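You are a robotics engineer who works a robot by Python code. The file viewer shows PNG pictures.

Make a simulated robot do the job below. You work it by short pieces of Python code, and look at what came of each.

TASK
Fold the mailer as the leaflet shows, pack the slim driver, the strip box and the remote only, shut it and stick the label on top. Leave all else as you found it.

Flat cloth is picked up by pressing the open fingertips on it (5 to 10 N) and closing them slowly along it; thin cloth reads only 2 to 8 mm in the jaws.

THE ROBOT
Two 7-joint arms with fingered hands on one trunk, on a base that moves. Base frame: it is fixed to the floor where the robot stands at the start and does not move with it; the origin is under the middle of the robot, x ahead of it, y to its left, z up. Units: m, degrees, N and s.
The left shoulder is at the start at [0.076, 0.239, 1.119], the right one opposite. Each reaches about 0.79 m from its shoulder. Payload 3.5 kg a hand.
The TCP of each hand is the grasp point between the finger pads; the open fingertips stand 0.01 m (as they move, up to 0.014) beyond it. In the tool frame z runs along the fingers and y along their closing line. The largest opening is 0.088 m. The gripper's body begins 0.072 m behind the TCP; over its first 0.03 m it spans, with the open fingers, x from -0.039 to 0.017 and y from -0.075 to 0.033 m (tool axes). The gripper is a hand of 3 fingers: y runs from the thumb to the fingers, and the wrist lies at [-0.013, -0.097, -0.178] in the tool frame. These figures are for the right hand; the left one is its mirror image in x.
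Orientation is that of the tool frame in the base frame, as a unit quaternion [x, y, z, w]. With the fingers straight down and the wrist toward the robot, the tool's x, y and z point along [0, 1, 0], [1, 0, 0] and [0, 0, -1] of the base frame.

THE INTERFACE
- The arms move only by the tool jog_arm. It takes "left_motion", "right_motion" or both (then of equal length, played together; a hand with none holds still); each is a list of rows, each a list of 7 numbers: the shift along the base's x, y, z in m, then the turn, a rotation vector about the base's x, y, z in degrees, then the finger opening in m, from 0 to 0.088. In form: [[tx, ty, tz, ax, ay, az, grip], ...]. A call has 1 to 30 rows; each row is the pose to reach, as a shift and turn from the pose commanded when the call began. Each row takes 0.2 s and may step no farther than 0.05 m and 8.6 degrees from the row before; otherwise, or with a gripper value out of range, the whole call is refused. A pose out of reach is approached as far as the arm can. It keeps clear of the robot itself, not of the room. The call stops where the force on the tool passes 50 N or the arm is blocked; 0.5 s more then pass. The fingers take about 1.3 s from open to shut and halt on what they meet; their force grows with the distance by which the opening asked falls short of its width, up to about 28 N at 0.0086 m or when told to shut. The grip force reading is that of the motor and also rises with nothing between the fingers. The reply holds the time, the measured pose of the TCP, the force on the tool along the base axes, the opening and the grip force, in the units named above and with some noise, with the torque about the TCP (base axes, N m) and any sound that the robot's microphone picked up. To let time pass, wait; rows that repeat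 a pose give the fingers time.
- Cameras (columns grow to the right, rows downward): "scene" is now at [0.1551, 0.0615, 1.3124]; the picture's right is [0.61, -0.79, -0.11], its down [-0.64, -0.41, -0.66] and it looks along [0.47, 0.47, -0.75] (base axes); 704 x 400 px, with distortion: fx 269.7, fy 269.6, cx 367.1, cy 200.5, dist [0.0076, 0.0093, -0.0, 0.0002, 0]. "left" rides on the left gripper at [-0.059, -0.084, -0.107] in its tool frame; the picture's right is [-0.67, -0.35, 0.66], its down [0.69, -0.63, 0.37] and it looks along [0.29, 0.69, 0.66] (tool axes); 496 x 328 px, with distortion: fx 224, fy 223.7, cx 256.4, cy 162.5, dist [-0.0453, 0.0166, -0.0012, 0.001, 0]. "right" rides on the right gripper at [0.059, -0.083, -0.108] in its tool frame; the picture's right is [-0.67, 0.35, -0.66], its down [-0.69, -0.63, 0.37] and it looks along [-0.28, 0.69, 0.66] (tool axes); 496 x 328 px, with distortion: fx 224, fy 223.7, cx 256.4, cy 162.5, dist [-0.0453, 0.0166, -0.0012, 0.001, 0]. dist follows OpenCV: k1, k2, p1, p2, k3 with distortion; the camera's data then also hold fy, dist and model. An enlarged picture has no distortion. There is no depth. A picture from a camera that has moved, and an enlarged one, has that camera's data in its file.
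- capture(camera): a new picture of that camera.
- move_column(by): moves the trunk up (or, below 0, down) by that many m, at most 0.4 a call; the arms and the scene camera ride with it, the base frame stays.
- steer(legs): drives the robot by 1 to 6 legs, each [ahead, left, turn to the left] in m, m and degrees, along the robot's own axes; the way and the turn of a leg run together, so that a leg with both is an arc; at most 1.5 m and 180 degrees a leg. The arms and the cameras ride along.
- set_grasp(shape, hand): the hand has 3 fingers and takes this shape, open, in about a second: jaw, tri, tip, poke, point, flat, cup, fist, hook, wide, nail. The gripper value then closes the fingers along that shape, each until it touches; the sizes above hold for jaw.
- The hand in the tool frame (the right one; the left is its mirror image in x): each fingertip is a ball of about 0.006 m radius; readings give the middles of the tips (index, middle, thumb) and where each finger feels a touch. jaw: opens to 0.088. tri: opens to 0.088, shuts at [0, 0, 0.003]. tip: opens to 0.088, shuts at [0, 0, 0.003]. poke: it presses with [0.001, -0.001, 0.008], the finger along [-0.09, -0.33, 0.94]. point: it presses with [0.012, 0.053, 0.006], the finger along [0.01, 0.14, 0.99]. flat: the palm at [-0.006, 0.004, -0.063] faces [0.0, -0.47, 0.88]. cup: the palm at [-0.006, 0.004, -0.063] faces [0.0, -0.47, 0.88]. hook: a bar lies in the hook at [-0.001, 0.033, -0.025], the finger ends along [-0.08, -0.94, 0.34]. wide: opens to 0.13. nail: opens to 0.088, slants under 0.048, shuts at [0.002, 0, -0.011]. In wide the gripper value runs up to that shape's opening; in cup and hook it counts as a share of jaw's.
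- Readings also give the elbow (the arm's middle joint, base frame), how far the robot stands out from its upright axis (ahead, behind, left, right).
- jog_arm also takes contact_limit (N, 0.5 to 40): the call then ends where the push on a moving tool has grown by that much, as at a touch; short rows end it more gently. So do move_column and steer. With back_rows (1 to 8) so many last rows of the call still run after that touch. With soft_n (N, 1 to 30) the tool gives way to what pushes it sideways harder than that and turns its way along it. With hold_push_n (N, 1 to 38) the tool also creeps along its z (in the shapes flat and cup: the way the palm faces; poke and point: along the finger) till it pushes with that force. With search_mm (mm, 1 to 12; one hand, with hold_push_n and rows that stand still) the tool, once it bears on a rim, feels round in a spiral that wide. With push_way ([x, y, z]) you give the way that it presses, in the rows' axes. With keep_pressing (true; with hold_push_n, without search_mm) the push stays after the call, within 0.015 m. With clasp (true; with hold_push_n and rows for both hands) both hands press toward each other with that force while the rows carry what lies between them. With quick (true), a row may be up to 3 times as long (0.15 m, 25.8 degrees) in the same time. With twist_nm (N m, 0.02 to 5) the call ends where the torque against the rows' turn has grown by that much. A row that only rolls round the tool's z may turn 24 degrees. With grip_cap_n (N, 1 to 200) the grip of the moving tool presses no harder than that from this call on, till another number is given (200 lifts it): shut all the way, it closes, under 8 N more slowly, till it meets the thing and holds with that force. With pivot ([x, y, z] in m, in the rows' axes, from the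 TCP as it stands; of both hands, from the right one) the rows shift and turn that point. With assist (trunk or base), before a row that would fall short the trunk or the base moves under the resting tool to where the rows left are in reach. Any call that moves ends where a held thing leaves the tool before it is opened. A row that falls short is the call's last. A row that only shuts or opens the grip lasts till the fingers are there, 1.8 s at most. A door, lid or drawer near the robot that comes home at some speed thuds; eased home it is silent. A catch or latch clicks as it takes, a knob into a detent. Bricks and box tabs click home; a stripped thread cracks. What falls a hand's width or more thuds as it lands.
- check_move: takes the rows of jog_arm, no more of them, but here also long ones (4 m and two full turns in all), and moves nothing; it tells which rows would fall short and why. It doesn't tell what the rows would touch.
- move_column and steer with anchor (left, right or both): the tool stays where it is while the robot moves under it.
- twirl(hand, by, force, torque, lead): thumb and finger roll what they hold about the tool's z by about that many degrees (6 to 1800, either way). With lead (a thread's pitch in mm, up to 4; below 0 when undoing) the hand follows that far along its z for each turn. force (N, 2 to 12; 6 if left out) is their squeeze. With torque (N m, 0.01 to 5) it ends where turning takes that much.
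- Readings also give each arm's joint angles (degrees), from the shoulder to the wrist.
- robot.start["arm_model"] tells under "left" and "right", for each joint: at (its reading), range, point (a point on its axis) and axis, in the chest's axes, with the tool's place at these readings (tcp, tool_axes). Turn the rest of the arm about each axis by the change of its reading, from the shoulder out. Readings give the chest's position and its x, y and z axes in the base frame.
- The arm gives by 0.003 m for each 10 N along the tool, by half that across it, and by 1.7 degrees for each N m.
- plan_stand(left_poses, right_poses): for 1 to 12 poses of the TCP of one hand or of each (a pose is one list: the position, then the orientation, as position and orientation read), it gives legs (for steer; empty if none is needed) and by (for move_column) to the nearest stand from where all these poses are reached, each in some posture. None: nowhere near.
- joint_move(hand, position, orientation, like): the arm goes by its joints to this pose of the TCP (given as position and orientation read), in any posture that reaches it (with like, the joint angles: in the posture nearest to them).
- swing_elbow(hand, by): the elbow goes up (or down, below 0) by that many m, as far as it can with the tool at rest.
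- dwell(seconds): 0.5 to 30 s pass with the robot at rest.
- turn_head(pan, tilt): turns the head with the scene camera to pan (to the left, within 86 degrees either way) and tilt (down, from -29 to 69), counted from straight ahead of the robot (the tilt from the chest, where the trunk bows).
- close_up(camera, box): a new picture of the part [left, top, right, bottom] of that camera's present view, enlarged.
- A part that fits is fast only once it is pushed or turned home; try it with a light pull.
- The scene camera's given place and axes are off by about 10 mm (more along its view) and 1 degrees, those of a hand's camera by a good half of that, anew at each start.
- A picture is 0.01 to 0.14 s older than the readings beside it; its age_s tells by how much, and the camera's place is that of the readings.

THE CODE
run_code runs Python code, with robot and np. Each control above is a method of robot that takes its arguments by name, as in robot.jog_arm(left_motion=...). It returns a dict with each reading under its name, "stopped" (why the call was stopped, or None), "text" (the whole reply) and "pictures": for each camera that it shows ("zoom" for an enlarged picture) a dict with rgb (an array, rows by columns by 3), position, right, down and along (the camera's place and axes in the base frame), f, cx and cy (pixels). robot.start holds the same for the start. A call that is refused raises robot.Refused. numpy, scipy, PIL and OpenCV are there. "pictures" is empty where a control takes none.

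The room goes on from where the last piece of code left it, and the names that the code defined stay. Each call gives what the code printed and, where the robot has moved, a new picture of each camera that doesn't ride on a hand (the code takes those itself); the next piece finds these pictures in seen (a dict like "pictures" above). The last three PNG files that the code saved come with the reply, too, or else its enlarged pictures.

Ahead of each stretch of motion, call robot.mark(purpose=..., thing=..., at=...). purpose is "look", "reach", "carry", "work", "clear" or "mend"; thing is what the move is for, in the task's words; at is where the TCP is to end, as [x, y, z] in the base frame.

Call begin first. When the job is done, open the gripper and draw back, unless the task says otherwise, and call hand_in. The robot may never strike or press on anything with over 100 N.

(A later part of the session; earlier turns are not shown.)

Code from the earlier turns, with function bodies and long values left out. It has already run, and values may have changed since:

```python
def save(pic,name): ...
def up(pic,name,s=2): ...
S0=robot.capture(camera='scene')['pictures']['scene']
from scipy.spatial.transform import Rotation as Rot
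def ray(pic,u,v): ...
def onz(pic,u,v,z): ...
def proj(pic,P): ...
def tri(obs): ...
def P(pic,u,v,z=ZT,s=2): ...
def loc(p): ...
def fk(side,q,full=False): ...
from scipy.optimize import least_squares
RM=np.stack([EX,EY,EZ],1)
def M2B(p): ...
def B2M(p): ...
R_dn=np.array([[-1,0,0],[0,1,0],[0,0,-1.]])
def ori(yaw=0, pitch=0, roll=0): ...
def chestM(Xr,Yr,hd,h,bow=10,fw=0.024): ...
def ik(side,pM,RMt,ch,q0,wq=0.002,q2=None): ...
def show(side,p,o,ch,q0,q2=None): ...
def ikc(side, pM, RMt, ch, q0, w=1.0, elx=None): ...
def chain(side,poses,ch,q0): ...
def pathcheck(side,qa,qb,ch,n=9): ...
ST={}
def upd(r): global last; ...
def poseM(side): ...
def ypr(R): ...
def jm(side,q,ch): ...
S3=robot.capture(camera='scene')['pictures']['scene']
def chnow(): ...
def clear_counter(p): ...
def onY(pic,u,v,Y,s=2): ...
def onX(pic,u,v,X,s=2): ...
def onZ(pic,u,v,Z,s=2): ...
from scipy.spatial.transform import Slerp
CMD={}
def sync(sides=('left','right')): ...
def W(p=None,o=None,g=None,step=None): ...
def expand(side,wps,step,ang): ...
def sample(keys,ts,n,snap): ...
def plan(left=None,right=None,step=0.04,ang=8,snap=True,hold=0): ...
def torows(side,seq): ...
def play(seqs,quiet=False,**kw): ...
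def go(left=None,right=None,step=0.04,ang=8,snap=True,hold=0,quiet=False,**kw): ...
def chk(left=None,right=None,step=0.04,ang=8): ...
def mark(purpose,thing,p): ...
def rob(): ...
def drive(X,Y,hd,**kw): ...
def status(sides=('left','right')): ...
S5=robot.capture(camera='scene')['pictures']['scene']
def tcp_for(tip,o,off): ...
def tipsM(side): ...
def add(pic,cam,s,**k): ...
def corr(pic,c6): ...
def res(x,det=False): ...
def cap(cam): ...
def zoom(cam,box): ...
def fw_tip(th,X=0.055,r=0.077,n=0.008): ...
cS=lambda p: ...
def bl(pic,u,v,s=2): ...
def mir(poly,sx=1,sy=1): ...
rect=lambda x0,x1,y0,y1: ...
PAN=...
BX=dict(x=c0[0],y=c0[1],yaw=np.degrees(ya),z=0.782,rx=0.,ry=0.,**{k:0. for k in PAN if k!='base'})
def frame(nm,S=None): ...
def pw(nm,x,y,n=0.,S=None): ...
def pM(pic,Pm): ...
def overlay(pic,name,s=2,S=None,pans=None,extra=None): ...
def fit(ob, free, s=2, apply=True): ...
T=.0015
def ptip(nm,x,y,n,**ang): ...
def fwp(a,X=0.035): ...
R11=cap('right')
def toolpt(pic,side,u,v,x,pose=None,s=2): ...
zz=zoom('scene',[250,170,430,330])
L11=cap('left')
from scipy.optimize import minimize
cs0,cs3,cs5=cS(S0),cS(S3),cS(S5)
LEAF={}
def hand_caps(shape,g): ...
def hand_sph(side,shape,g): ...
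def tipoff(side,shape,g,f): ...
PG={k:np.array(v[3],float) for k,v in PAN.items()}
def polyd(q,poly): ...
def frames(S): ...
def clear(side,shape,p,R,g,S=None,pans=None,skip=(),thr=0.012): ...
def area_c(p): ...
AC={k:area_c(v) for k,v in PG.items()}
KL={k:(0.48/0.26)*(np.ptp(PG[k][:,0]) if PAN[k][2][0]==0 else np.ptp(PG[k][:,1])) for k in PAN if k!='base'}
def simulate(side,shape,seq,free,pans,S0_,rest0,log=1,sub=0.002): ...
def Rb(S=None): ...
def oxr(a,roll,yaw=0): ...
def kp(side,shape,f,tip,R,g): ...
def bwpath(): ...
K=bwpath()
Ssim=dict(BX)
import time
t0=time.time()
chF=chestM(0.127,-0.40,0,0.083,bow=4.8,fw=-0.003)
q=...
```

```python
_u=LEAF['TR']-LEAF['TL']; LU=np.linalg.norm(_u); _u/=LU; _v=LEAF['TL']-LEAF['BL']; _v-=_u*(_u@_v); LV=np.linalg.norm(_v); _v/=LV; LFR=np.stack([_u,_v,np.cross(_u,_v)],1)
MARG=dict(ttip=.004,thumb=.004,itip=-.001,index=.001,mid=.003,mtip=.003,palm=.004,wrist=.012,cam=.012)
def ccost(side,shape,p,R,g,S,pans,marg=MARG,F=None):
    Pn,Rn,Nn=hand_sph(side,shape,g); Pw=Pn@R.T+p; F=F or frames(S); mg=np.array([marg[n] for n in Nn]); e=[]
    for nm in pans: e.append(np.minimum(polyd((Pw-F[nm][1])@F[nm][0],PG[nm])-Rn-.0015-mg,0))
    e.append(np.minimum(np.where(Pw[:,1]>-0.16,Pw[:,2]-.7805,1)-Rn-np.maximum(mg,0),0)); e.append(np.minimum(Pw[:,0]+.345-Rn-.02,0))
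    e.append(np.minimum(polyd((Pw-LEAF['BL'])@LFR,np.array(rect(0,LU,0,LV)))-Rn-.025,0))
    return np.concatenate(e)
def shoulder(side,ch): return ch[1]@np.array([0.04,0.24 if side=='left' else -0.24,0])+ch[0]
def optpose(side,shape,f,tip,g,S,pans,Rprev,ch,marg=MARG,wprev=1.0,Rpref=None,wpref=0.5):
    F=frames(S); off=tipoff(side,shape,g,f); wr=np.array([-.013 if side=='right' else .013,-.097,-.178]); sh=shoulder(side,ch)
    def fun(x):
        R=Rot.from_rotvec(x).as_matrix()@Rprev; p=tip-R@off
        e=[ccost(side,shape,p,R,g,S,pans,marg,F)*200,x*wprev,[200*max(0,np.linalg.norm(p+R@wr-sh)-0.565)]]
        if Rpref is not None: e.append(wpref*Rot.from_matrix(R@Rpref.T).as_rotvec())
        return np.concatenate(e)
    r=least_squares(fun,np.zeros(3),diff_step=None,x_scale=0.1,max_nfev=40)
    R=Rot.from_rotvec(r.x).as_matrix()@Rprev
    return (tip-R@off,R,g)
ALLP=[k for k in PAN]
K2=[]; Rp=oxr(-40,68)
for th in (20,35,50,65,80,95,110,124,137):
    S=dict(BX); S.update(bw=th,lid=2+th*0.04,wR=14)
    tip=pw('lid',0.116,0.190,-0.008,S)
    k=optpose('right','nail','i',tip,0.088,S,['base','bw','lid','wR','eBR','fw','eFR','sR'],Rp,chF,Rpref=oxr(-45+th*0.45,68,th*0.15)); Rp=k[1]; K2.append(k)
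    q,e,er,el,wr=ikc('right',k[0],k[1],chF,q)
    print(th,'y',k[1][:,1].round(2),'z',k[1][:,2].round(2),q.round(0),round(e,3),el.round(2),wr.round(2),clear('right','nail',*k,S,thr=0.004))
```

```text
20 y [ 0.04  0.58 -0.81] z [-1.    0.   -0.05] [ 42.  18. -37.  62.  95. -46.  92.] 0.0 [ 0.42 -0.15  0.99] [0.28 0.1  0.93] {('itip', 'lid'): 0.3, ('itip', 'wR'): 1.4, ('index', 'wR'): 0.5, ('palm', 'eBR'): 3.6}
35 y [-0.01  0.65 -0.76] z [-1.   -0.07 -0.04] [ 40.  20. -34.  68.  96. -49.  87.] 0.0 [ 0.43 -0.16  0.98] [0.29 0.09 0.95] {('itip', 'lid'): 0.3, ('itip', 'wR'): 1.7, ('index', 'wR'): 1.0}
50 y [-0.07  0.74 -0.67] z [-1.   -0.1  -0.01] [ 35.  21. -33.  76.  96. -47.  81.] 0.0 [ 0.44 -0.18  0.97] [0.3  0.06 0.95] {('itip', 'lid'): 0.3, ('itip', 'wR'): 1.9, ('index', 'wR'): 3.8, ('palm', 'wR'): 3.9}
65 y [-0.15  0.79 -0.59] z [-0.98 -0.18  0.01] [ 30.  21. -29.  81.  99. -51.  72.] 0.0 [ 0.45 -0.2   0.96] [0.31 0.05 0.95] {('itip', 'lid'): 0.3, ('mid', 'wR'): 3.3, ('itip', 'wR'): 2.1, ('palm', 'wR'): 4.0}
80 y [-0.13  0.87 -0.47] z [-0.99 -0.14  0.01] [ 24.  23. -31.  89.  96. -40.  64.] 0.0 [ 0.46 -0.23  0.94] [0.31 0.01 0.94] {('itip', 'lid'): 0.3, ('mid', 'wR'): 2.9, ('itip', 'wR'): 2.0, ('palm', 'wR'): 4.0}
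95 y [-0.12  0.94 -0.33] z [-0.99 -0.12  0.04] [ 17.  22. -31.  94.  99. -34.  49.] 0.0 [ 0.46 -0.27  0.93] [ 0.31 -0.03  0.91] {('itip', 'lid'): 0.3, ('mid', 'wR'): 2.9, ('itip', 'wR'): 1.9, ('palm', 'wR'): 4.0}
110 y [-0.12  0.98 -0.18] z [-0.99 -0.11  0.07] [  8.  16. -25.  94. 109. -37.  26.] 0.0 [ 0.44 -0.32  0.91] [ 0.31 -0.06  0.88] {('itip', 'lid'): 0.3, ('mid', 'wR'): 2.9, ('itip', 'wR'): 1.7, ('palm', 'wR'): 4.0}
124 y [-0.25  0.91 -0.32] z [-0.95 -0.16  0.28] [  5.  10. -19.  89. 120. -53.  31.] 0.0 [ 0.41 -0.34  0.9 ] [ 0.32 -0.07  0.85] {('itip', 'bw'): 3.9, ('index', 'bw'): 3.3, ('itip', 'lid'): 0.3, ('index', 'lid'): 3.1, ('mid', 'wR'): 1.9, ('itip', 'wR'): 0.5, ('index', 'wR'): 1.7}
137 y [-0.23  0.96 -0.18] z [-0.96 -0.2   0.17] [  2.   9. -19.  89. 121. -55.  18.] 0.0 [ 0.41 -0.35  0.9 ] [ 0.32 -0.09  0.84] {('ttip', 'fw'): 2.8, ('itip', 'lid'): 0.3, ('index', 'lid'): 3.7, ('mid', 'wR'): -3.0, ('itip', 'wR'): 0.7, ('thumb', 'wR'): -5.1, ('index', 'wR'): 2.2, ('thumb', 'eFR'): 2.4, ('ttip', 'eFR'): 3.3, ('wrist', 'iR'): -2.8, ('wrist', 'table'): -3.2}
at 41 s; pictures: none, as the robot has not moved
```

```python
_tipoff=tipoff
def tipoff(side,shape,g,f):
    if f=='td': return np.array(hand_caps(shape,g)[0][0][2],float)
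    if f=='id': return np.array(hand_caps(shape,g)[0][3][2],float)
    if f=='c': return np.zeros(3)
    return _tipoff(side,shape,g,f)
M2=dict(MARG); M2.update(ttip=-.001,thumb=-.001,itip=0,wrist=.008)
K3=[]; Rp=oxr(-35,80,10)
for th in (58,75,90,105,120,134):
    S=dict(BX); S.update(bw=th,lid=max(0,(th-58)*0.09),wR=20)
    tip=pw('lid',0.112,0.190,-0.0087,S)
    k=optpose('right','nail','td',tip,0.0,S,['base','bw','lid','wR','eBR','fw','eFR','sR','iR'],Rp,chF,marg=M2,Rpref=oxr(-35+(th-58)*0.3,80-(th-58)*0.3,15+(th-58)*0.15),wpref=1.5); Rp=k[1]; K3.append(k)
    q,e,er,el,wr=ikc('right',k[0],k[1],chF,q)
    print(th,'y',k[1][:,1].round(2),'z',k[1][:,2].round(2),q.round(0),round(e,3),el.round(2),wr.round(2),clear('right','nail',*k,S,thr=0.012))
qq=np.array(ST['left_joint angles'])
for p,o in [([0.03,-0.02,0.797],(-30,-10,0)),([0.03,-0.06,0.9],(-35,0,0)),([0.075,-0.10,0.795],(-45,42,0)),([0.075,-0.10,0.795],(-60,35,20)),([0.075,-0.10,0.795],(-60,35,-20))]:
    qq,e,er,el,wr=ikc('left',p,ori(*o),chF,qq,elx=-0.26); S=dict(BX); S.update(bw=134 if p[0]>0.05 else 100,lid=8)
    print(p,o,qq.round(0),round(e,3),el.round(2),wr.round(2),clear('left','jaw',np.array(p),ori(*o),0.0 if p[0]>0.05 else 0.03,S,thr=0.02))
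```

```text
58 y [-0.08  0.87 -0.49] z [-0.96 -0.19 -0.18] [ 45.  10. -29.  49. 102. -47.  47.] 0.0 [ 0.37 -0.14  0.99] [0.26 0.12 0.92] {('thumb', 'bw'): 9.1, ('ttip', 'bw'): 10.4, ('thumb', 'lid'): -2.2, ('ttip', 'lid'): 0.9, ('cam', 'wR'): 11.7, ('thumb', 'wR'): -5.1, ('ttip', 'wR'): 6.0, ('wrist', 'wR'): -0.4, ('palm', 'wR'): 10.0, ('thumb', 'eBR'): 11.9, ('wrist', 'eBR'): 1.3, ('palm', 'eBR'): 4.3}
75 y [-0.37  0.92  0.12] z [-0.89 -0.32 -0.33] [ 42.   5. -14.  48. 114. -62.  -3.] 0.0 [ 0.36 -0.15  0.98] [0.27 0.11 0.91] {('thumb', 'bw'): 9.5, ('ttip', 'bw'): 10.4, ('thumb', 'lid'): -0.0, ('ttip', 'lid'): 0.9, ('cam', 'wR'): 11.0, ('thumb', 'wR'): -0.9, ('ttip', 'wR'): 6.0, ('wrist', 'wR'): 5.9, ('wrist', 'eBR'): 5.7}
90 y [-0.4   0.82  0.4 ] z [-0.88 -0.24 -0.41] [ 35.   6. -16.  60. 117. -60. -19.] 0.0 [ 0.37 -0.18  0.96] [0.28 0.08 0.91] {('thumb', 'bw'): 9.5, ('ttip', 'bw'): 10.4, ('thumb', 'lid'): 0.0, ('ttip', 'lid'): 0.9, ('cam', 'wR'): 11.2, ('thumb', 'wR'): -0.2, ('ttip', 'wR'): 6.0, ('wrist', 'wR'): 8.0, ('wrist', 'eBR'): 6.8}
105 y [-0.4   0.68  0.62] z [-0.89 -0.12 -0.44] [ 28.   6. -16.  69. 121. -59. -37.] 0.0 [ 0.38 -0.22  0.94] [0.28 0.05 0.9 ] {('thumb', 'bw'): 9.5, ('ttip', 'bw'): 10.4, ('thumb', 'lid'): 0.0, ('ttip', 'lid'): 0.9, ('cam', 'wR'): 11.1, ('thumb', 'wR'): -0.2, ('ttip', 'wR'): 6.0, ('wrist', 'wR'): 7.9, ('wrist', 'eBR'): 6.8}
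120 y [-0.38  0.48  0.79] z [-0.9   0.01 -0.44] [ 22.   4. -15.  73. 126. -63. -56.] 0.0 [ 0.37 -0.25  0.92] [0.28 0.02 0.88] {('thumb', 'bw'): 9.5, ('ttip', 'bw'): 10.4, ('thumb', 'lid'): 0.0, ('ttip', 'lid'): 0.9, ('cam', 'wR'): 11.1, ('thumb', 'wR'): -0.2, ('ttip', 'wR'): 6.0, ('wrist', 'wR'): 7.9, ('wrist', 'eBR'): 6.7}
134 y [-0.49  0.86  0.15] z [-0.78 -0.36 -0.52] [ 28.  18. -34.  81. 103. -50.   8.] 0.0 [ 0.43 -0.21  0.94] [0.27 0.02 0.92] {('thumb', 'bw'): 9.5, ('ttip', 'bw'): 7.2, ('thumb', 'lid'): -0.0, ('ttip', 'lid'): 0.9, ('thumb', 'wR'): 4.0, ('ttip', 'wR'): 6.0}
[0.03, -0.02, 0.797] (-30, -10, 0) [ 28.  36. -50. 113.  52. -88.  59.] 0.0 [-0.26 -0.22  0.98] [-0.01 -0.07  0.99] {('mid', 'base'): 11.7, ('itip', 'base'): 0.8, ('mtip', 'base'): 0.8, ('ttip', 'base'): 8.0, ('index', 'base'): 11.7, ('mid', 'table'): 14.7, ('itip', 'table'): 3.8, ('mtip', 'table'): 3.8, ('ttip', 'table'): 11.0, ('index', 'table'): 14.7}
[0.03, -0.06, 0.9] (-35, 0, 0) [  18.   34.  -35.  137.   57. -104.   57.] 0.0 [-0.26 -0.27  0.96] [-0.04 -0.13  1.08] {}
[0.075, -0.1, 0.795] (-45, 42, 0) [-11.  33. -42. 113.  23.   0. -10.] 0.0 [-0.26 -0.43  0.95] [-0.07 -0.23  0.86] {('itip', 'base'): 12.9, ('mtip', 'base'): 7.4, ('ttip', 'base'): 10.3, ('mid', 'fw'): -5.3, ('itip', 'fw'): 6.8, ('mtip', 'fw'): -4.3, ('ttip', 'fw'): 9.2, ('index', 'fw'): 6.2, ('palm', 'fw'): 10.8, ('itip', 'table'): 9.8, ('thumb', 'table'): 8.1, ('mtip', 'table'): 9.8, ('ttip', 'table'): 1.6}
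[0.075, -0.1, 0.795] (-60, 35, 20) [ -9.  33. -39. 116.  63. -17. -62.] 0.0 [-0.26 -0.42  0.94] [-0.07 -0.21  0.88] {('itip', 'base'): 12.8, ('mtip', 'base'): 9.7, ('ttip', 'base'): 8.7, ('mid', 'fw'): -0.0, ('itip', 'fw'): 9.1, ('thumb', 'fw'): 18.1, ('mtip', 'fw'): -2.6, ('ttip', 'fw'): 7.1, ('index', 'fw'): 12.5, ('itip', 'table'): 7.2, ('thumb', 'table'): 10.7, ('mtip', 'table'): 12.0, ('ttip', 'table'): 2.4}
[0.075, -0.1, 0.795] (-60, 35, -20) [ -6.  29. -29. 108.  99. -41. -45.] 0.0 [-0.24 -0.4   0.93] [-0.1  -0.15  0.88] {('mid', 'base'): 17.6, ('itip', 'base'): 14.6, ('mtip', 'base'): 3.8, ('ttip', 'base'): 12.1, ('mid', 'fw'): -5.9, ('itip', 'fw'): 2.5, ('thumb', 'fw'): 11.1, ('mtip', 'fw'): -7.3, ('ttip', 'fw'): 10.9, ('wrist', 'fw'): -5.0, ('index', 'fw'): -5.9, ('palm', 'fw'): -14.3, ('wrist', 'lid'): 19.8, ('wrist', 'eFL'): 1.0, ('itip', 'table'): 10.7, ('thumb', 'table'): 10.7, ('mtip', 'table'): 5.9, ('ttip', 'table'): 2.4}
at 41 s; pictures: none, as the robot has not moved
```

```python
pr=CMD['right'][0]; pl=CMD['left'][0]
Lh=np.array([0.02,-0.02,0.7955])
mark('reach','mailer back wall',K[0][0])
go(right=[W(pr+[0.005,0.004,0.042],(22,0,0)),W([0.10,-0.03,0.895],(12,-8,0)),W([0.165,0.07,0.86],oxr(-18,0))],
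   left=[W(pl+[0.0,-0.003,0.014]),W(Lh+[-0.01,0.005,0.014],(-30,-10,0)),W(Lh+[0,0,0.005])],step=0.03)
go(left=[W(Lh)],step=0.003,hold=1)
drive(0.127,-0.40,0,anchor='left'); status()
print(ST['stands out'])
```

```text
t 43.0 stopped: None
left p [ 0.0203 -0.023   0.7972] ypr [-30.1 -10.2   0.2] F [-0.1 -0.5 -0.8] w 0.0301 gf 0.1 el [-0.16 -0.32  0.93] q [ 25  14 -22  95  49 -96  30]
right p [0.1649 0.0701 0.8591] ypr [  3.2 -18.3  -0. ] F [-0.7 -0.5  0.1] w 0.0434 gf 0.1 el [ 0.37 -0.18  1.05] q [  59   14  -42   65   63 -100   73]
t 43.8 stopped: None
left p [ 0.0217 -0.0214  0.7967] ypr [-29.9  -9.7   0.1] F [0.6 2.2 6.6] w 0.0307 gf 0.0 el [-0.16 -0.32  0.93] q [ 25  14 -22  95  49 -95  30]
  > left_touch: [[-0.0074, 0.0209, 0.0101], -, -]
robot [ 0.1272 -0.4031  0.1203]
t 46.0 stopped: None
left p [ 0.0211 -0.0224  0.7973] ypr [-30.1  -9.7   0. ] F [2.3 0.4 7.3] w 0.0302 gf 0.1 el [-0.17 -0.31  0.91] q [  11   15  -26  113   46 -101   36]
right p [0.1645 0.156  0.8588] ypr [  3.2 -18.2  -0.1] F [0.3 0.8 0.1] w 0.0434 gf 0.0 el [ 0.37 -0.1   1.05] q [ 59  14 -42  65  63 -99  73]
  > left_touch: [[-0.0081, 0.0222, 0.0102], -, -]
[0.627, 0.248, 0.369, 0.319]
at 46 s; pictures: scene
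```

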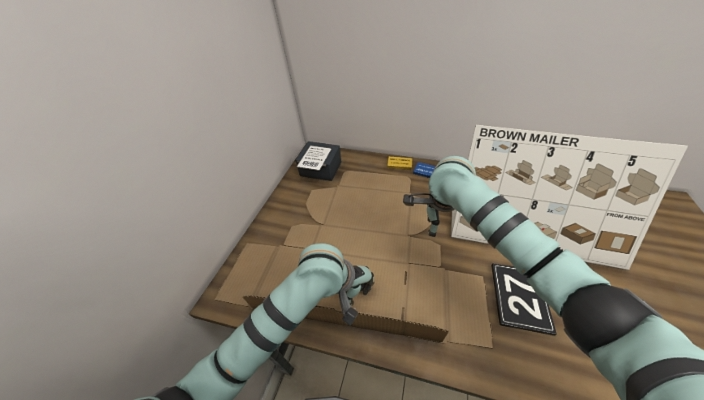

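```python
R12=cap('right'); z12=zoom('scene',[270,190,500,350])
overlay(R12,'a.png',extra=list(tipsM('right'))); overlay(z12,'b.png')
```

```text
at 46 s; pictures: a.png, b.png
```

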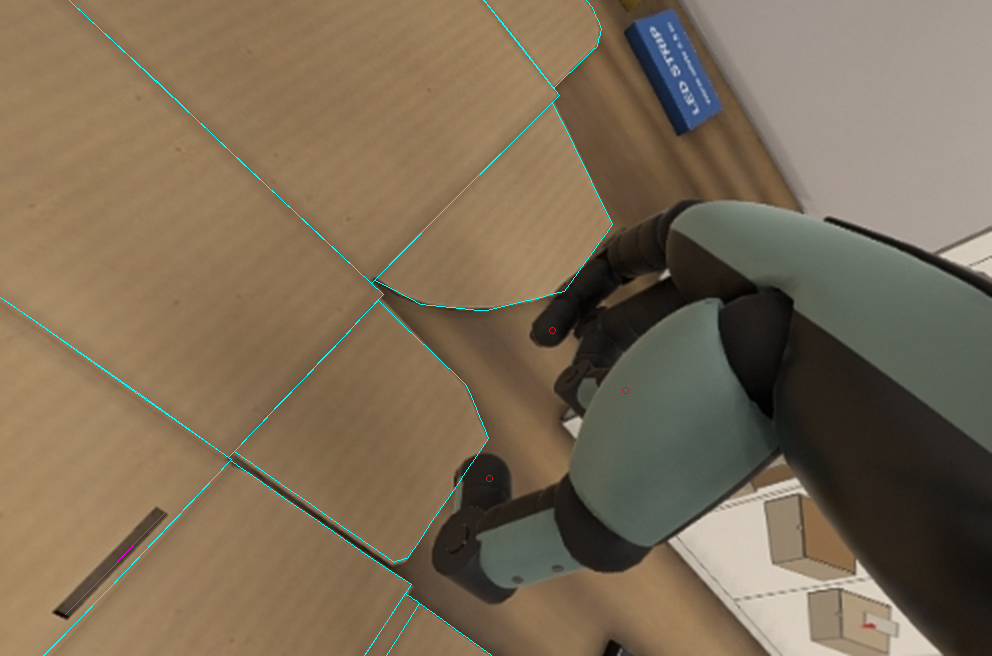

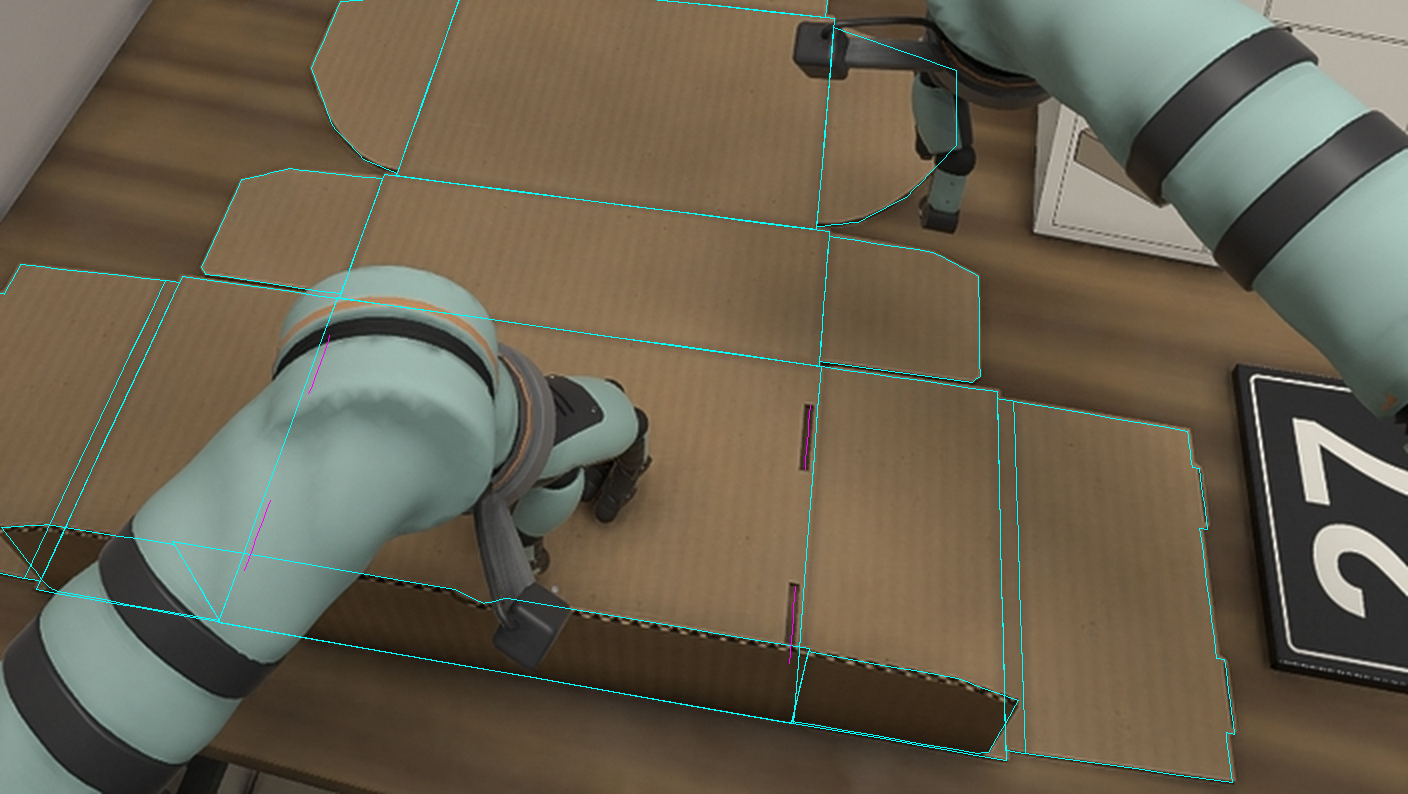

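```python
Rs=oxr(-23,0)
IT=np.array(ST['right_fingertips'][0]); print(IT)
def at_tip(tip,R,off): return np.array(tip)-R@off
t_s=pw('base',0.177,0.181,0.011)
go(right=[W(at_tip(t_s,Rs,IT),Rs)],left=[W(CMD['left'][0]+[0,0,-0.002])],step=0.025,hold=1)
r=go(right=[W(at_tip(t_s-[0,0,0.010],Rs,IT))],step=0.002,contact_limit=2.5)
print(tipsM('right')[0])
```

```text
[ 0.0001  0.027  -0.0109]
t 47.3 stopped: None
left p [ 0.0207 -0.0225  0.7971] ypr [-30.1  -9.6  -0.1] F [-0.2  0.5  2.7] w 0.0309 gf 0.0 el [-0.17 -0.31  0.91] q [  11   15  -26  113   46 -100   36]
right p [0.1682 0.1599 0.7949] ypr [  2.8 -22.9   0.1] F [ 0.7 -0.1  0.3] w 0.0434 gf 0.1 el [ 0.34 -0.1   1.05] q [ 60   8 -43  45  60 -86  61]
  > left_touch: [[-0.0087, 0.0214, 0.0104], -, -]
t 49.0 stopped: stopped in row 5 (right hand): the force on the tool changed by as much as was asked; the commanded pose now lies on the row's line, as far along as the tool got
right p [0.1685 0.1598 0.7865] ypr [  2.7 -22.7   0.1] F [0.1 0.9 2.2] w 0.0438 gf 0.0 el [ 0.33 -0.1   1.05] q [ 60   7 -43  43  60 -84  60]
  > left_touch: [[-0.0078, 0.0223, 0.0099], -, -]
  > right_touch: [[0.0029, 0.0327, -0.0062], -, -]
[0.167  0.1892 0.7861]
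at 49 s; pictures: scene
```

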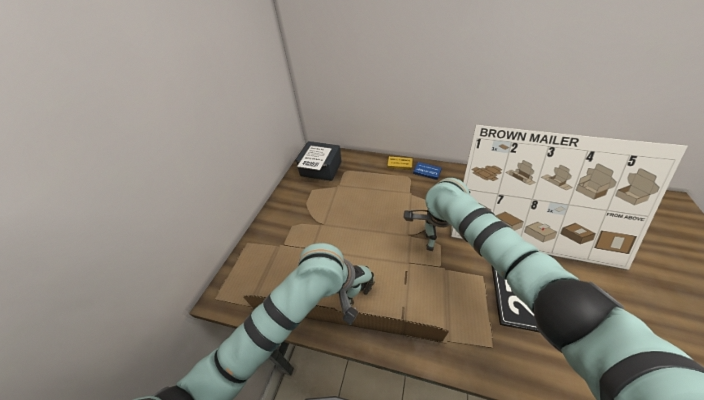

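```python
go(left=[W(CMD['left'][0]+[0,0,-0.004])],step=0.004,hold=1)
mark('work','mailer back wall',CMD['right'][0]+Rb()@[0,-0.019,0])
r=go(right=[W(CMD['right'][0]+Rb()@[0,-0.019,-0.0003])],step=0.003,contact_limit=6)
print(tipsM('right')[0]); status(['left'])
R13=cap('right'); overlay(R13,'a.png',extra=list(tipsM('right')))
z=zoom('right',[215,115,335,195]); up(z,'b.png')
```

```text
t 49.9 stopped: None
left p [ 0.0221 -0.0222  0.7951] ypr [-30.   -9.2  -0.2] F [2.1 0.4 9.8] w 0.0302 gf 0.1 el [-0.17 -0.31  0.91] q [  11   15  -26  113   46 -100   35]
  > left_touch: [[-0.0087, 0.0204, 0.0101], [0.0056, 0.0204, 0.0096], -]
  > right_touch: [[0.0026, 0.0324, -0.0062], -, -]
t 51.9 stopped: stopped in row 7 (right hand): the force on the tool changed by as much as was asked; the commanded pose now lies on the row's line, as far along as the tool got
right p [0.1707 0.1472 0.7872] ypr [  2.7 -22.4  -0. ] F [0.7 2.9 0.8] w 0.0426 gf 0.2 el [ 0.35 -0.11  1.04] q [ 57   9 -44  50  59 -87  64]
  > left_touch: [[-0.0077, 0.023, 0.0095], -, -]
  > right_touch: [[0.0022, 0.0242, -0.0032], -, -]
[0.1691 0.1753 0.7859]
t 51.9 stopped: stopped in row 7 (right hand): the force on the tool changed by as much as was asked; the commanded pose now lies on the row's line, as far along as the tool got
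left p [ 0.0226 -0.0224  0.7963] ypr [-30.1  -9.2  -0.3] F [-0.6 -1.8  3.8] w 0.031 gf 0.1 el [-0.17 -0.31  0.91] q [  11   15  -26  113   46 -100   35]
  > left_touch: [[-0.0077, 0.023, 0.0095], -, -]
  > right_touch: [[0.0022, 0.0242, -0.0032], -, -]
at 52 s; pictures: scene, a.png, b.png
```

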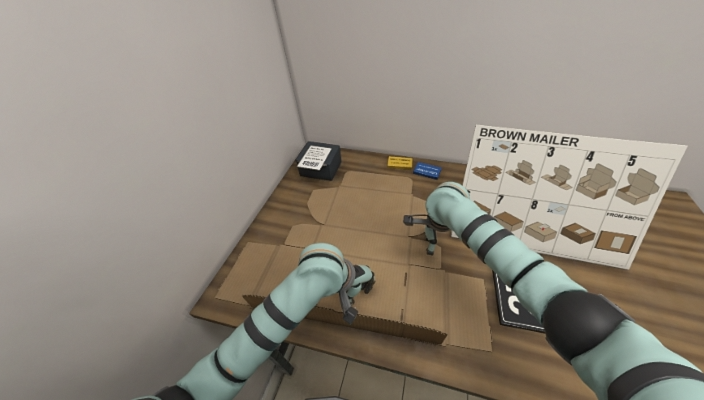

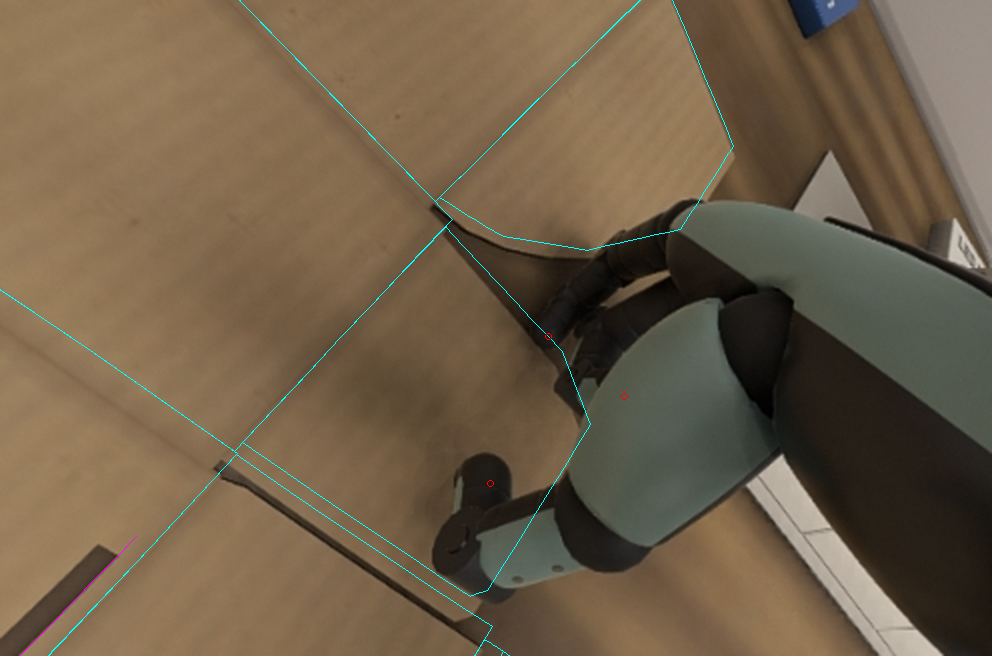

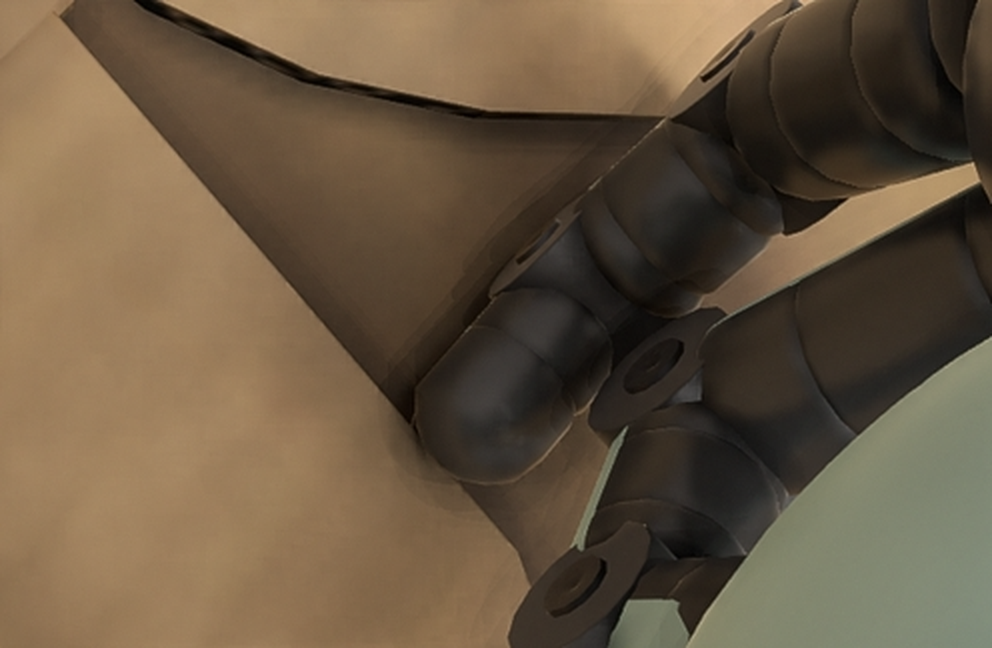

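```python
def press(side,n=11,rows=4):
    r=upd(robot.jog_arm(**{side+'_motion':[[0,0,0,0,0,0,CMD[side][2]]]*rows},hold_push_n=n,keep_pressing=True,push_way=[0,0,-1])); sync([side]); status([side]); return r
press('left',12)
print(last['text'].split('\n')[-3:])
p0=CMD['right'][0].copy()
r=go(right=[W(p0+Rb()@[0,-0.0015,0.001]),W(p0+Rb()@[-0.001,-0.003,0.008]),W(p0+Rb()@[-0.003,-0.0052,0.016])],step=0.004,hold=2)
print(tipsM('right')[0],RM.T@np.array(ST['right_mean force'])); status(['left'])
R14=cap('right'); overlay(R14,'a.png',extra=list(tipsM('right')))
z=zoom('right',[215,115,335,195]); up(z,'b.png')
```

```text
t 52.8 stopped: None
left p [ 0.0237 -0.0226  0.7961] ypr [-30.   -8.8  -0.3] F [-0.3  1.6 11.1] w 0.0306 gf 0.1 el [-0.17 -0.31  0.91] q [ 11  15 -26 113  45 -99  35]
  > left_touch: [[-0.0074, 0.0227, 0.01], -, -]
  > right_touch: [[0.0023, 0.0277, -0.0047], -, -]
['chest axes: [[0.8987, 0.4308, -0.0824], [-0.4322, 0.9018, 0.0], [0.0744, 0.0356, 0.9966]]', 'head pan, tilt: [11.9, 42.0]', 'stops so far: 3']
t 54.6 stopped: None
right p [0.1674 0.1409 0.8015] ypr [  2.7 -23.   -0.1] F [ 0.2 -1.1  0.2] w 0.0437 gf 0.2 el [ 0.35 -0.11  1.04] q [ 56  10 -43  55  61 -92  68]
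  > left_touch: [[-0.0076, 0.0216, 0.01], -, -]
[0.1651 0.1694 0.802 ] [-0.2023 -0.1697 -0.23  ]
t 54.6 stopped: None
left p [ 0.0235 -0.0207  0.7948] ypr [-30.   -8.8  -0.3] F [ 0.5 -0.7 10.6] w 0.0311 gf 0.1 el [-0.17 -0.31  0.91] q [ 11  15 -26 113  46 -99  35]
  > left_touch: [[-0.0076, 0.0216, 0.01], -, -]
at 55 s; pictures: scene, a.png, b.png
```

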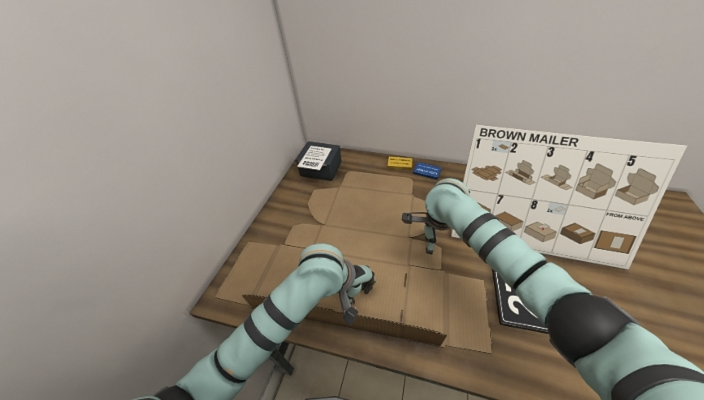

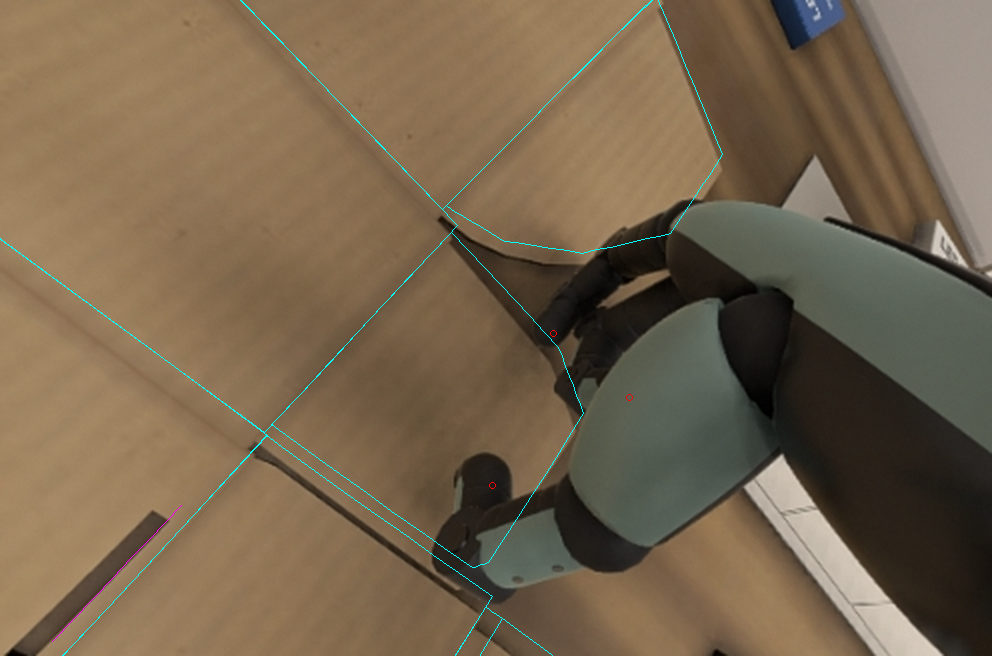

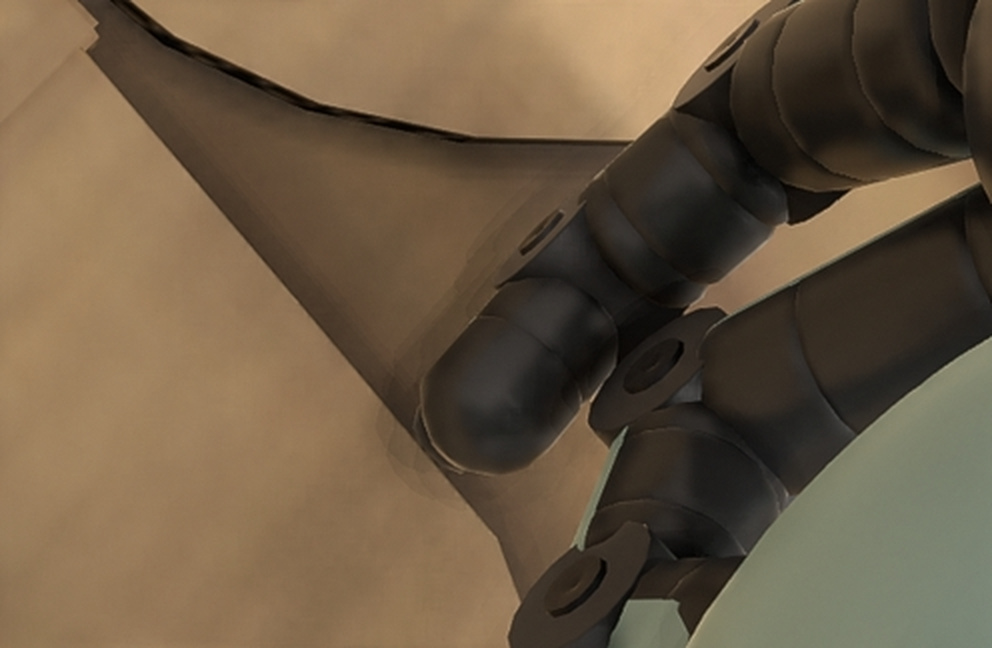

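```python
z14=zoom('scene',[270,190,500,350]); up(z14,'a.png')
```

```text
at 55 s; pictures: a.png
```

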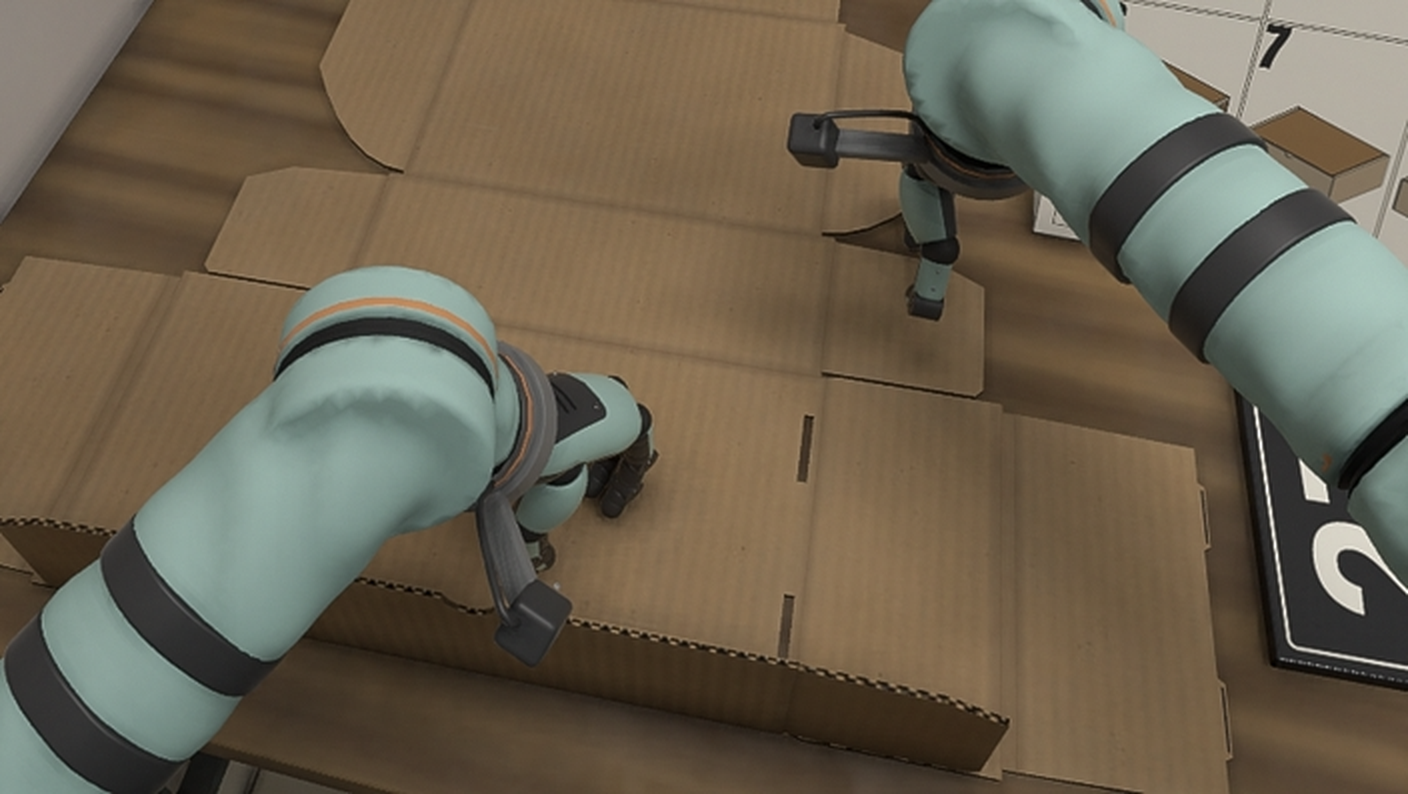

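```python
fit([(z14,'iR',(.313,.0805,T),(1194,449)),(z14,'sR',(.2205,.0875,T),(1002,404)),(z14,'iL',(-.313,.0805,T),(25,257)),(z14,'sL',(-.2205,.0875,T),(185,272)),(z14,'base',(.127,.0635,T),(810,416)),(z14,'base',(.127,.029,T),(803,482)),(z14,'base',(.127,-.029,T),(790,596)),(z14,'lid',(.1227,.343,T),(845,24)),(z14,'wL',(-.2,.248,T),(320,66)),(z14,'eFR',(.212,-.157),(1009,721)),(z14,'eBR',(.212,.157,T),(984,288))],['x','y','yaw','fw'])
def handdist(a,b):
    Pa,Ra,Na=hand_sph('left',a[0],a[3]); Pb,Rb_,Nb=hand_sph('right',b[0],b[3])
    A=Pa@a[2].T+a[1]; B=Pb@b[2].T+b[1]; D=np.linalg.norm(A[:,None]-B[None],axis=2)-Ra[:,None]-Rb_[None]; i,j=np.unravel_index(D.argmin(),D.shape); return round(D.min(),3),str(Na[i]),str(Nb[j])
chN=chnow()
k0=kp('right','jaw','i',pw('base',0.182,0.197,0.009),oxr(-33,40),0.088)
print('wait',clear('right','jaw',*k0,thr=0.03))
S=dict(BX); S.update(z=0.797,ry=-5.5)
print(pw('eBR',.19,.169,0,S),pw('lid',.12,.19,0,S),pw('fw',.11,-.15,0,S),pw('fw',.11,-.15,0))
print('wait lifted',clear('right','jaw',*k0,S,thr=0.02))
k1=kp('right','jaw','i',pw('base',0.114,0.195,0.012),oxr(-42,72),0.088)
for t in (0.33,0.66,1):
    R=Slerp([0,1],Rot.from_matrix([k0[1],k1[1]]))(t).as_matrix(); print('in',t,clear('right','jaw',k0[0]+(k1[0]-k0[0])*t,R,0.088,S,thr=0.02))
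pLp=pw('fw',0.108,-0.150); oLp=(BX['yaw']-8,0,0)
print('left',clear('left','jaw',pLp,ori(*oLp),0.03,thr=0.02),handdist(('jaw',pLp+[0,0,.04],ori(*oLp),0.03),('jaw',*k0)),handdist(('jaw',pLp+[0,0,.04],ori(*oLp),0.03),('jaw',*k1)))
chk(left=[W(CMD['left'][0]+[0.02,0,0.06]),W(pLp+[0,0,0.04],oLp),W(pLp),W(pLp+[0,0,0.05])],right=[W(k0[0],k0[1]),W(k1[0],k1[1])])
print(ik('left',pLp+[0,0,0.04],ori(*oLp),chN,np.array(ST['left_joint angles'])))
```

```text
{'x': -0.0011, 'y': -0.0047, 'yaw': 1.5087, 'fw': 90.4297} res mm [-1.2 -0.1 -1.2  0.4  0.7 -0.2  0.3 -0.2  0.1  0.1  0.2 -1.1  0.4  0.8
  0.1  0.9 -0.3  0.4  0.6 -0.  -0.  -0.2]
wait {('mid', 'wR'): 21.5, ('itip', 'wR'): 8.0, ('mtip', 'wR'): 16.8, ('index', 'wR'): 15.0, ('mid', 'eBR'): 29.6, ('itip', 'eBR'): 21.6, ('mtip', 'eBR'): 16.1, ('mid', 'table'): 3.7, ('itip', 'table'): 4.3, ('mtip', 'table'): -3.2, ('index', 'table'): 11.8, ('mid', 'LEAF'): 13.1, ('mtip', 'LEAF'): 29.4, ('index', 'LEAF'): 21.0, ('palm', 'LEAF'): 18.5}
[0.1835 0.1692 0.8152] [0.1133 0.1883 0.8085] [ 0.1047 -0.0893  0.8695] [ 0.1112 -0.0892  0.8442]
wait lifted {('itip', 'wR'): 14.7, ('index', 'wR'): 13.5, ('ttip', 'eBR'): 19.9, ('mid', 'table'): 3.7, ('itip', 'table'): 4.3, ('mtip', 'table'): -3.2, ('index', 'table'): 11.8, ('mid', 'LEAF'): 13.1, ('palm', 'LEAF'): 18.5}
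in 0.33 {('mid', 'wR'): 18.1, ('itip', 'wR'): 7.8, ('index', 'wR'): 2.6, ('mid', 'table'): 1.3, ('itip', 'table'): 5.3, ('mtip', 'table'): -3.4, ('index', 'table'): 10.7}
in 0.66 {('itip', 'lid'): 14.3, ('mid', 'wR'): 10.9, ('itip', 'wR'): 7.2, ('mtip', 'wR'): 18.1, ('index', 'wR'): -5.2, ('mid', 'eBR'): 18.2, ('palm', 'eBR'): 12.6, ('mid', 'table'): -0.9, ('itip', 'table'): 6.3, ('mtip', 'table'): -3.2, ('index', 'table'): 9.3}
in 1 {('itip', 'bw'): 17.5, ('mtip', 'bw'): 19.3, ('mid', 'lid'): 18.7, ('itip', 'lid'): 6.2, ('mtip', 'lid'): 16.5, ('index', 'lid'): 7.2, ('mid', 'wR'): 8.5, ('itip', 'wR'): 6.5, ('mtip', 'wR'): 16.9, ('index', 'wR'): -8.1, ('palm', 'wR'): 9.0, ('mid', 'eBR'): 6.0, ('index', 'eBR'): 18.8, ('palm', 'eBR'): -5.9, ('mid', 'table'): -2.9, ('itip', 'table'): 7.3, ('mtip', 'table'): -2.6, ('index', 'table'): 7.7}
left {('itip', 'fw'): 11.9, ('thumb', 'fw'): 19.6, ('mtip', 'fw'): 13.9, ('ttip', 'fw'): 13.5, ('itip', 'eFR'): 16.5} (np.float64(0.175), 'index', 'ttip') (np.float64(0.161), 'mid', 'ttip')
every row is in reach
left fingertips at the last pose, as now bent (base frame): [[0.537, 0.288, 0.885], [0.534, 0.301, 0.885], [0.496, 0.279, 0.886]]
right fingertips at the last pose, as now bent (base frame): [[0.762, 0.387, 0.808], [0.757, 0.35, 0.828], [0.725, 0.367, 0.845]]
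(array([  -0.4079,   -6.2745,  -42.2272,  128.8632,   12.2134, -117.038 ,
         61.2952]), np.float64(5.552140375168075e-08), np.float64(2.397559973615044e-05), array([-0.057 , -0.3775,  0.9046]), array([ 0.0857, -0.1841,  1.062 ]))
at 55 s; pictures: scene
```

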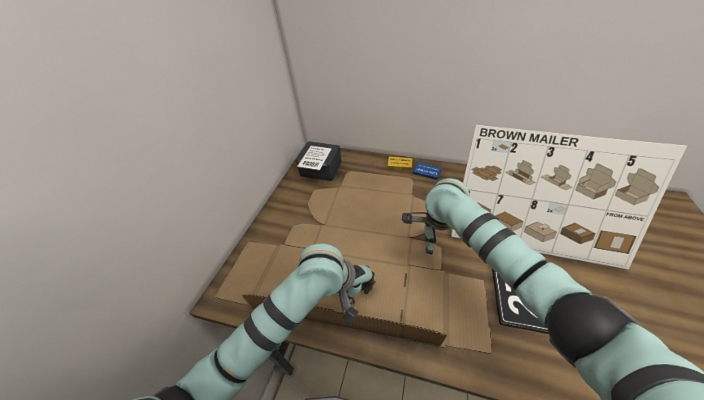

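```python
k0=kp('right','jaw','i',pw('base',0.180,0.195,0.015),oxr(-33,32),0.088)
print(clear('right','jaw',*k0,thr=0.02))
pl=CMD['left'][0]
mark('reach','mailer front wall',pLp)
go(left=[W(pl+[0.015,0.0,0.05],(-22,-10,0)),W(pl+[0.045,-0.015,0.092],(-15,-6,0),0.036),W(pLp+[-0.008,0.004,0.046],oLp),W(pLp+[0,0,0.02]),W(pLp)],
   right=[W(k0[0]+[0,0,0.008],k0[1])],step=0.03)
upd(robot.set_grasp(shape='jaw',hand='right')); CMD['right']=(CMD['right'][0],CMD['right'][1],0.088)
go(left=[W(g=0.0)],right=[W(k0[0],k0[1],0.088)],hold=3,grip_cap_n=14)
print(tipsM('left'),tipsM('right'))
```

```text
{('itip', 'wR'): 12.0, ('mtip', 'wR'): 18.2, ('index', 'wR'): 19.4, ('mtip', 'eBR'): 16.4, ('mid', 'table'): 12.2, ('itip', 'table'): 10.3, ('mtip', 'table'): 4.1, ('index', 'table'): 18.9}
t 56.7 stopped: None
left p [ 0.108  -0.0903  0.8398] ypr [-6.6 -0.4  0.1] F [-0.3 -0.9 -0.6] w 0.0356 gf 0.0 el [-0.16 -0.29  0.92] q [  16   15  -56  125   28 -119   93]
right p [0.1803 0.1519 0.832 ] ypr [-17.2 -38.   26.6] F [-0.5  0.4  0. ] w 0.0437 gf 0.1 el [ 0.39 -0.11  1.03] q [ 52  15 -26  53  80 -88  65]
t 59.1 stopped: None
left p [ 0.1081 -0.0904  0.8402] ypr [-6.6 -0.4  0.1] F [-0.9  0.4  0.9] w 0.0 gf 4.8 el [-0.16 -0.29  0.92] q [  16   15  -56  125   28 -119   93]
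right p [0.1796 0.1533 0.8234] ypr [-17.2 -38.1  26.5] F [ 0.6  0.6 -0.2] w 0.0877 gf 0.1 el [ 0.39 -0.11  1.02] q [ 52  15 -26  51  80 -87  63]
  > left_touch: [[-0.006, -0.0001, 0.0038], -, [0.0003, -0.0043, 0.0023]]
[[ 0.1143 -0.0857  0.8367]
 [ 0.0978 -0.0851  0.8373]
 [ 0.1068 -0.0991  0.8372]] [[0.1727 0.195  0.7964]
 [0.1838 0.1907 0.7904]
 [0.1792 0.111  0.8502]]
at 59 s; pictures: scene
```

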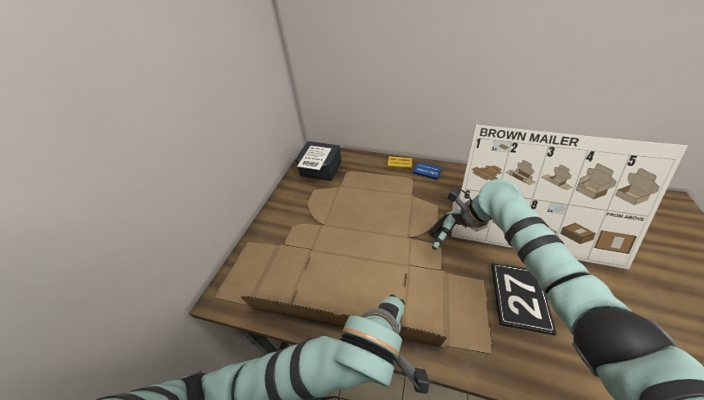

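```python
_go=go
def go(left=None,right=None,**kw):
    r=_go(left,right,**kw)
    for s,w in (('left',left),('right',right)):
        if w and np.linalg.norm(ST[s+'_force'])<1.8 and np.linalg.norm(poseM(s)[0]-CMD[s][0])>0.002 and kw.get('hold',0)>0: sync([s])
    return r
sync(['left']); pl0=CMD['left'][0].copy()
mark('work','mailer',pl0+[0,0,0.042])
go(left=[W(pl0+[-0.006,0.002,0.042])],step=0.01,hold=2)
print(RM.T@np.array(ST['left_mean force']))
R15=cap('right'); z15=zoom('scene',[270,170,530,350]); up(z15,'a.png'); overlay(R15,'b.png',pans=['eBR','wR','bw'],extra=list(tipsM('right')))
L15=cap('left'); up(L15,'c.png')
```

```text
t 60.7 stopped: None
left p [ 0.1011 -0.0882  0.8817] ypr [-6.6 -0.5  0.1] F [ 0.2  0.7 -1.1] w 0.0001 gf 13.8 el [-0.14 -0.3   0.91] q [  14   10  -50  130   32 -130   90]
  > left_touch: [[-0.0042, 0.0001, 0.0032], [0.0089, -0.0006, 0.0028], [0.001, -0.0031, 0.0022]]
[-0.3367  0.0601 -0.77  ]
at 61 s; pictures: scene, a.png, b.png, c.png
```

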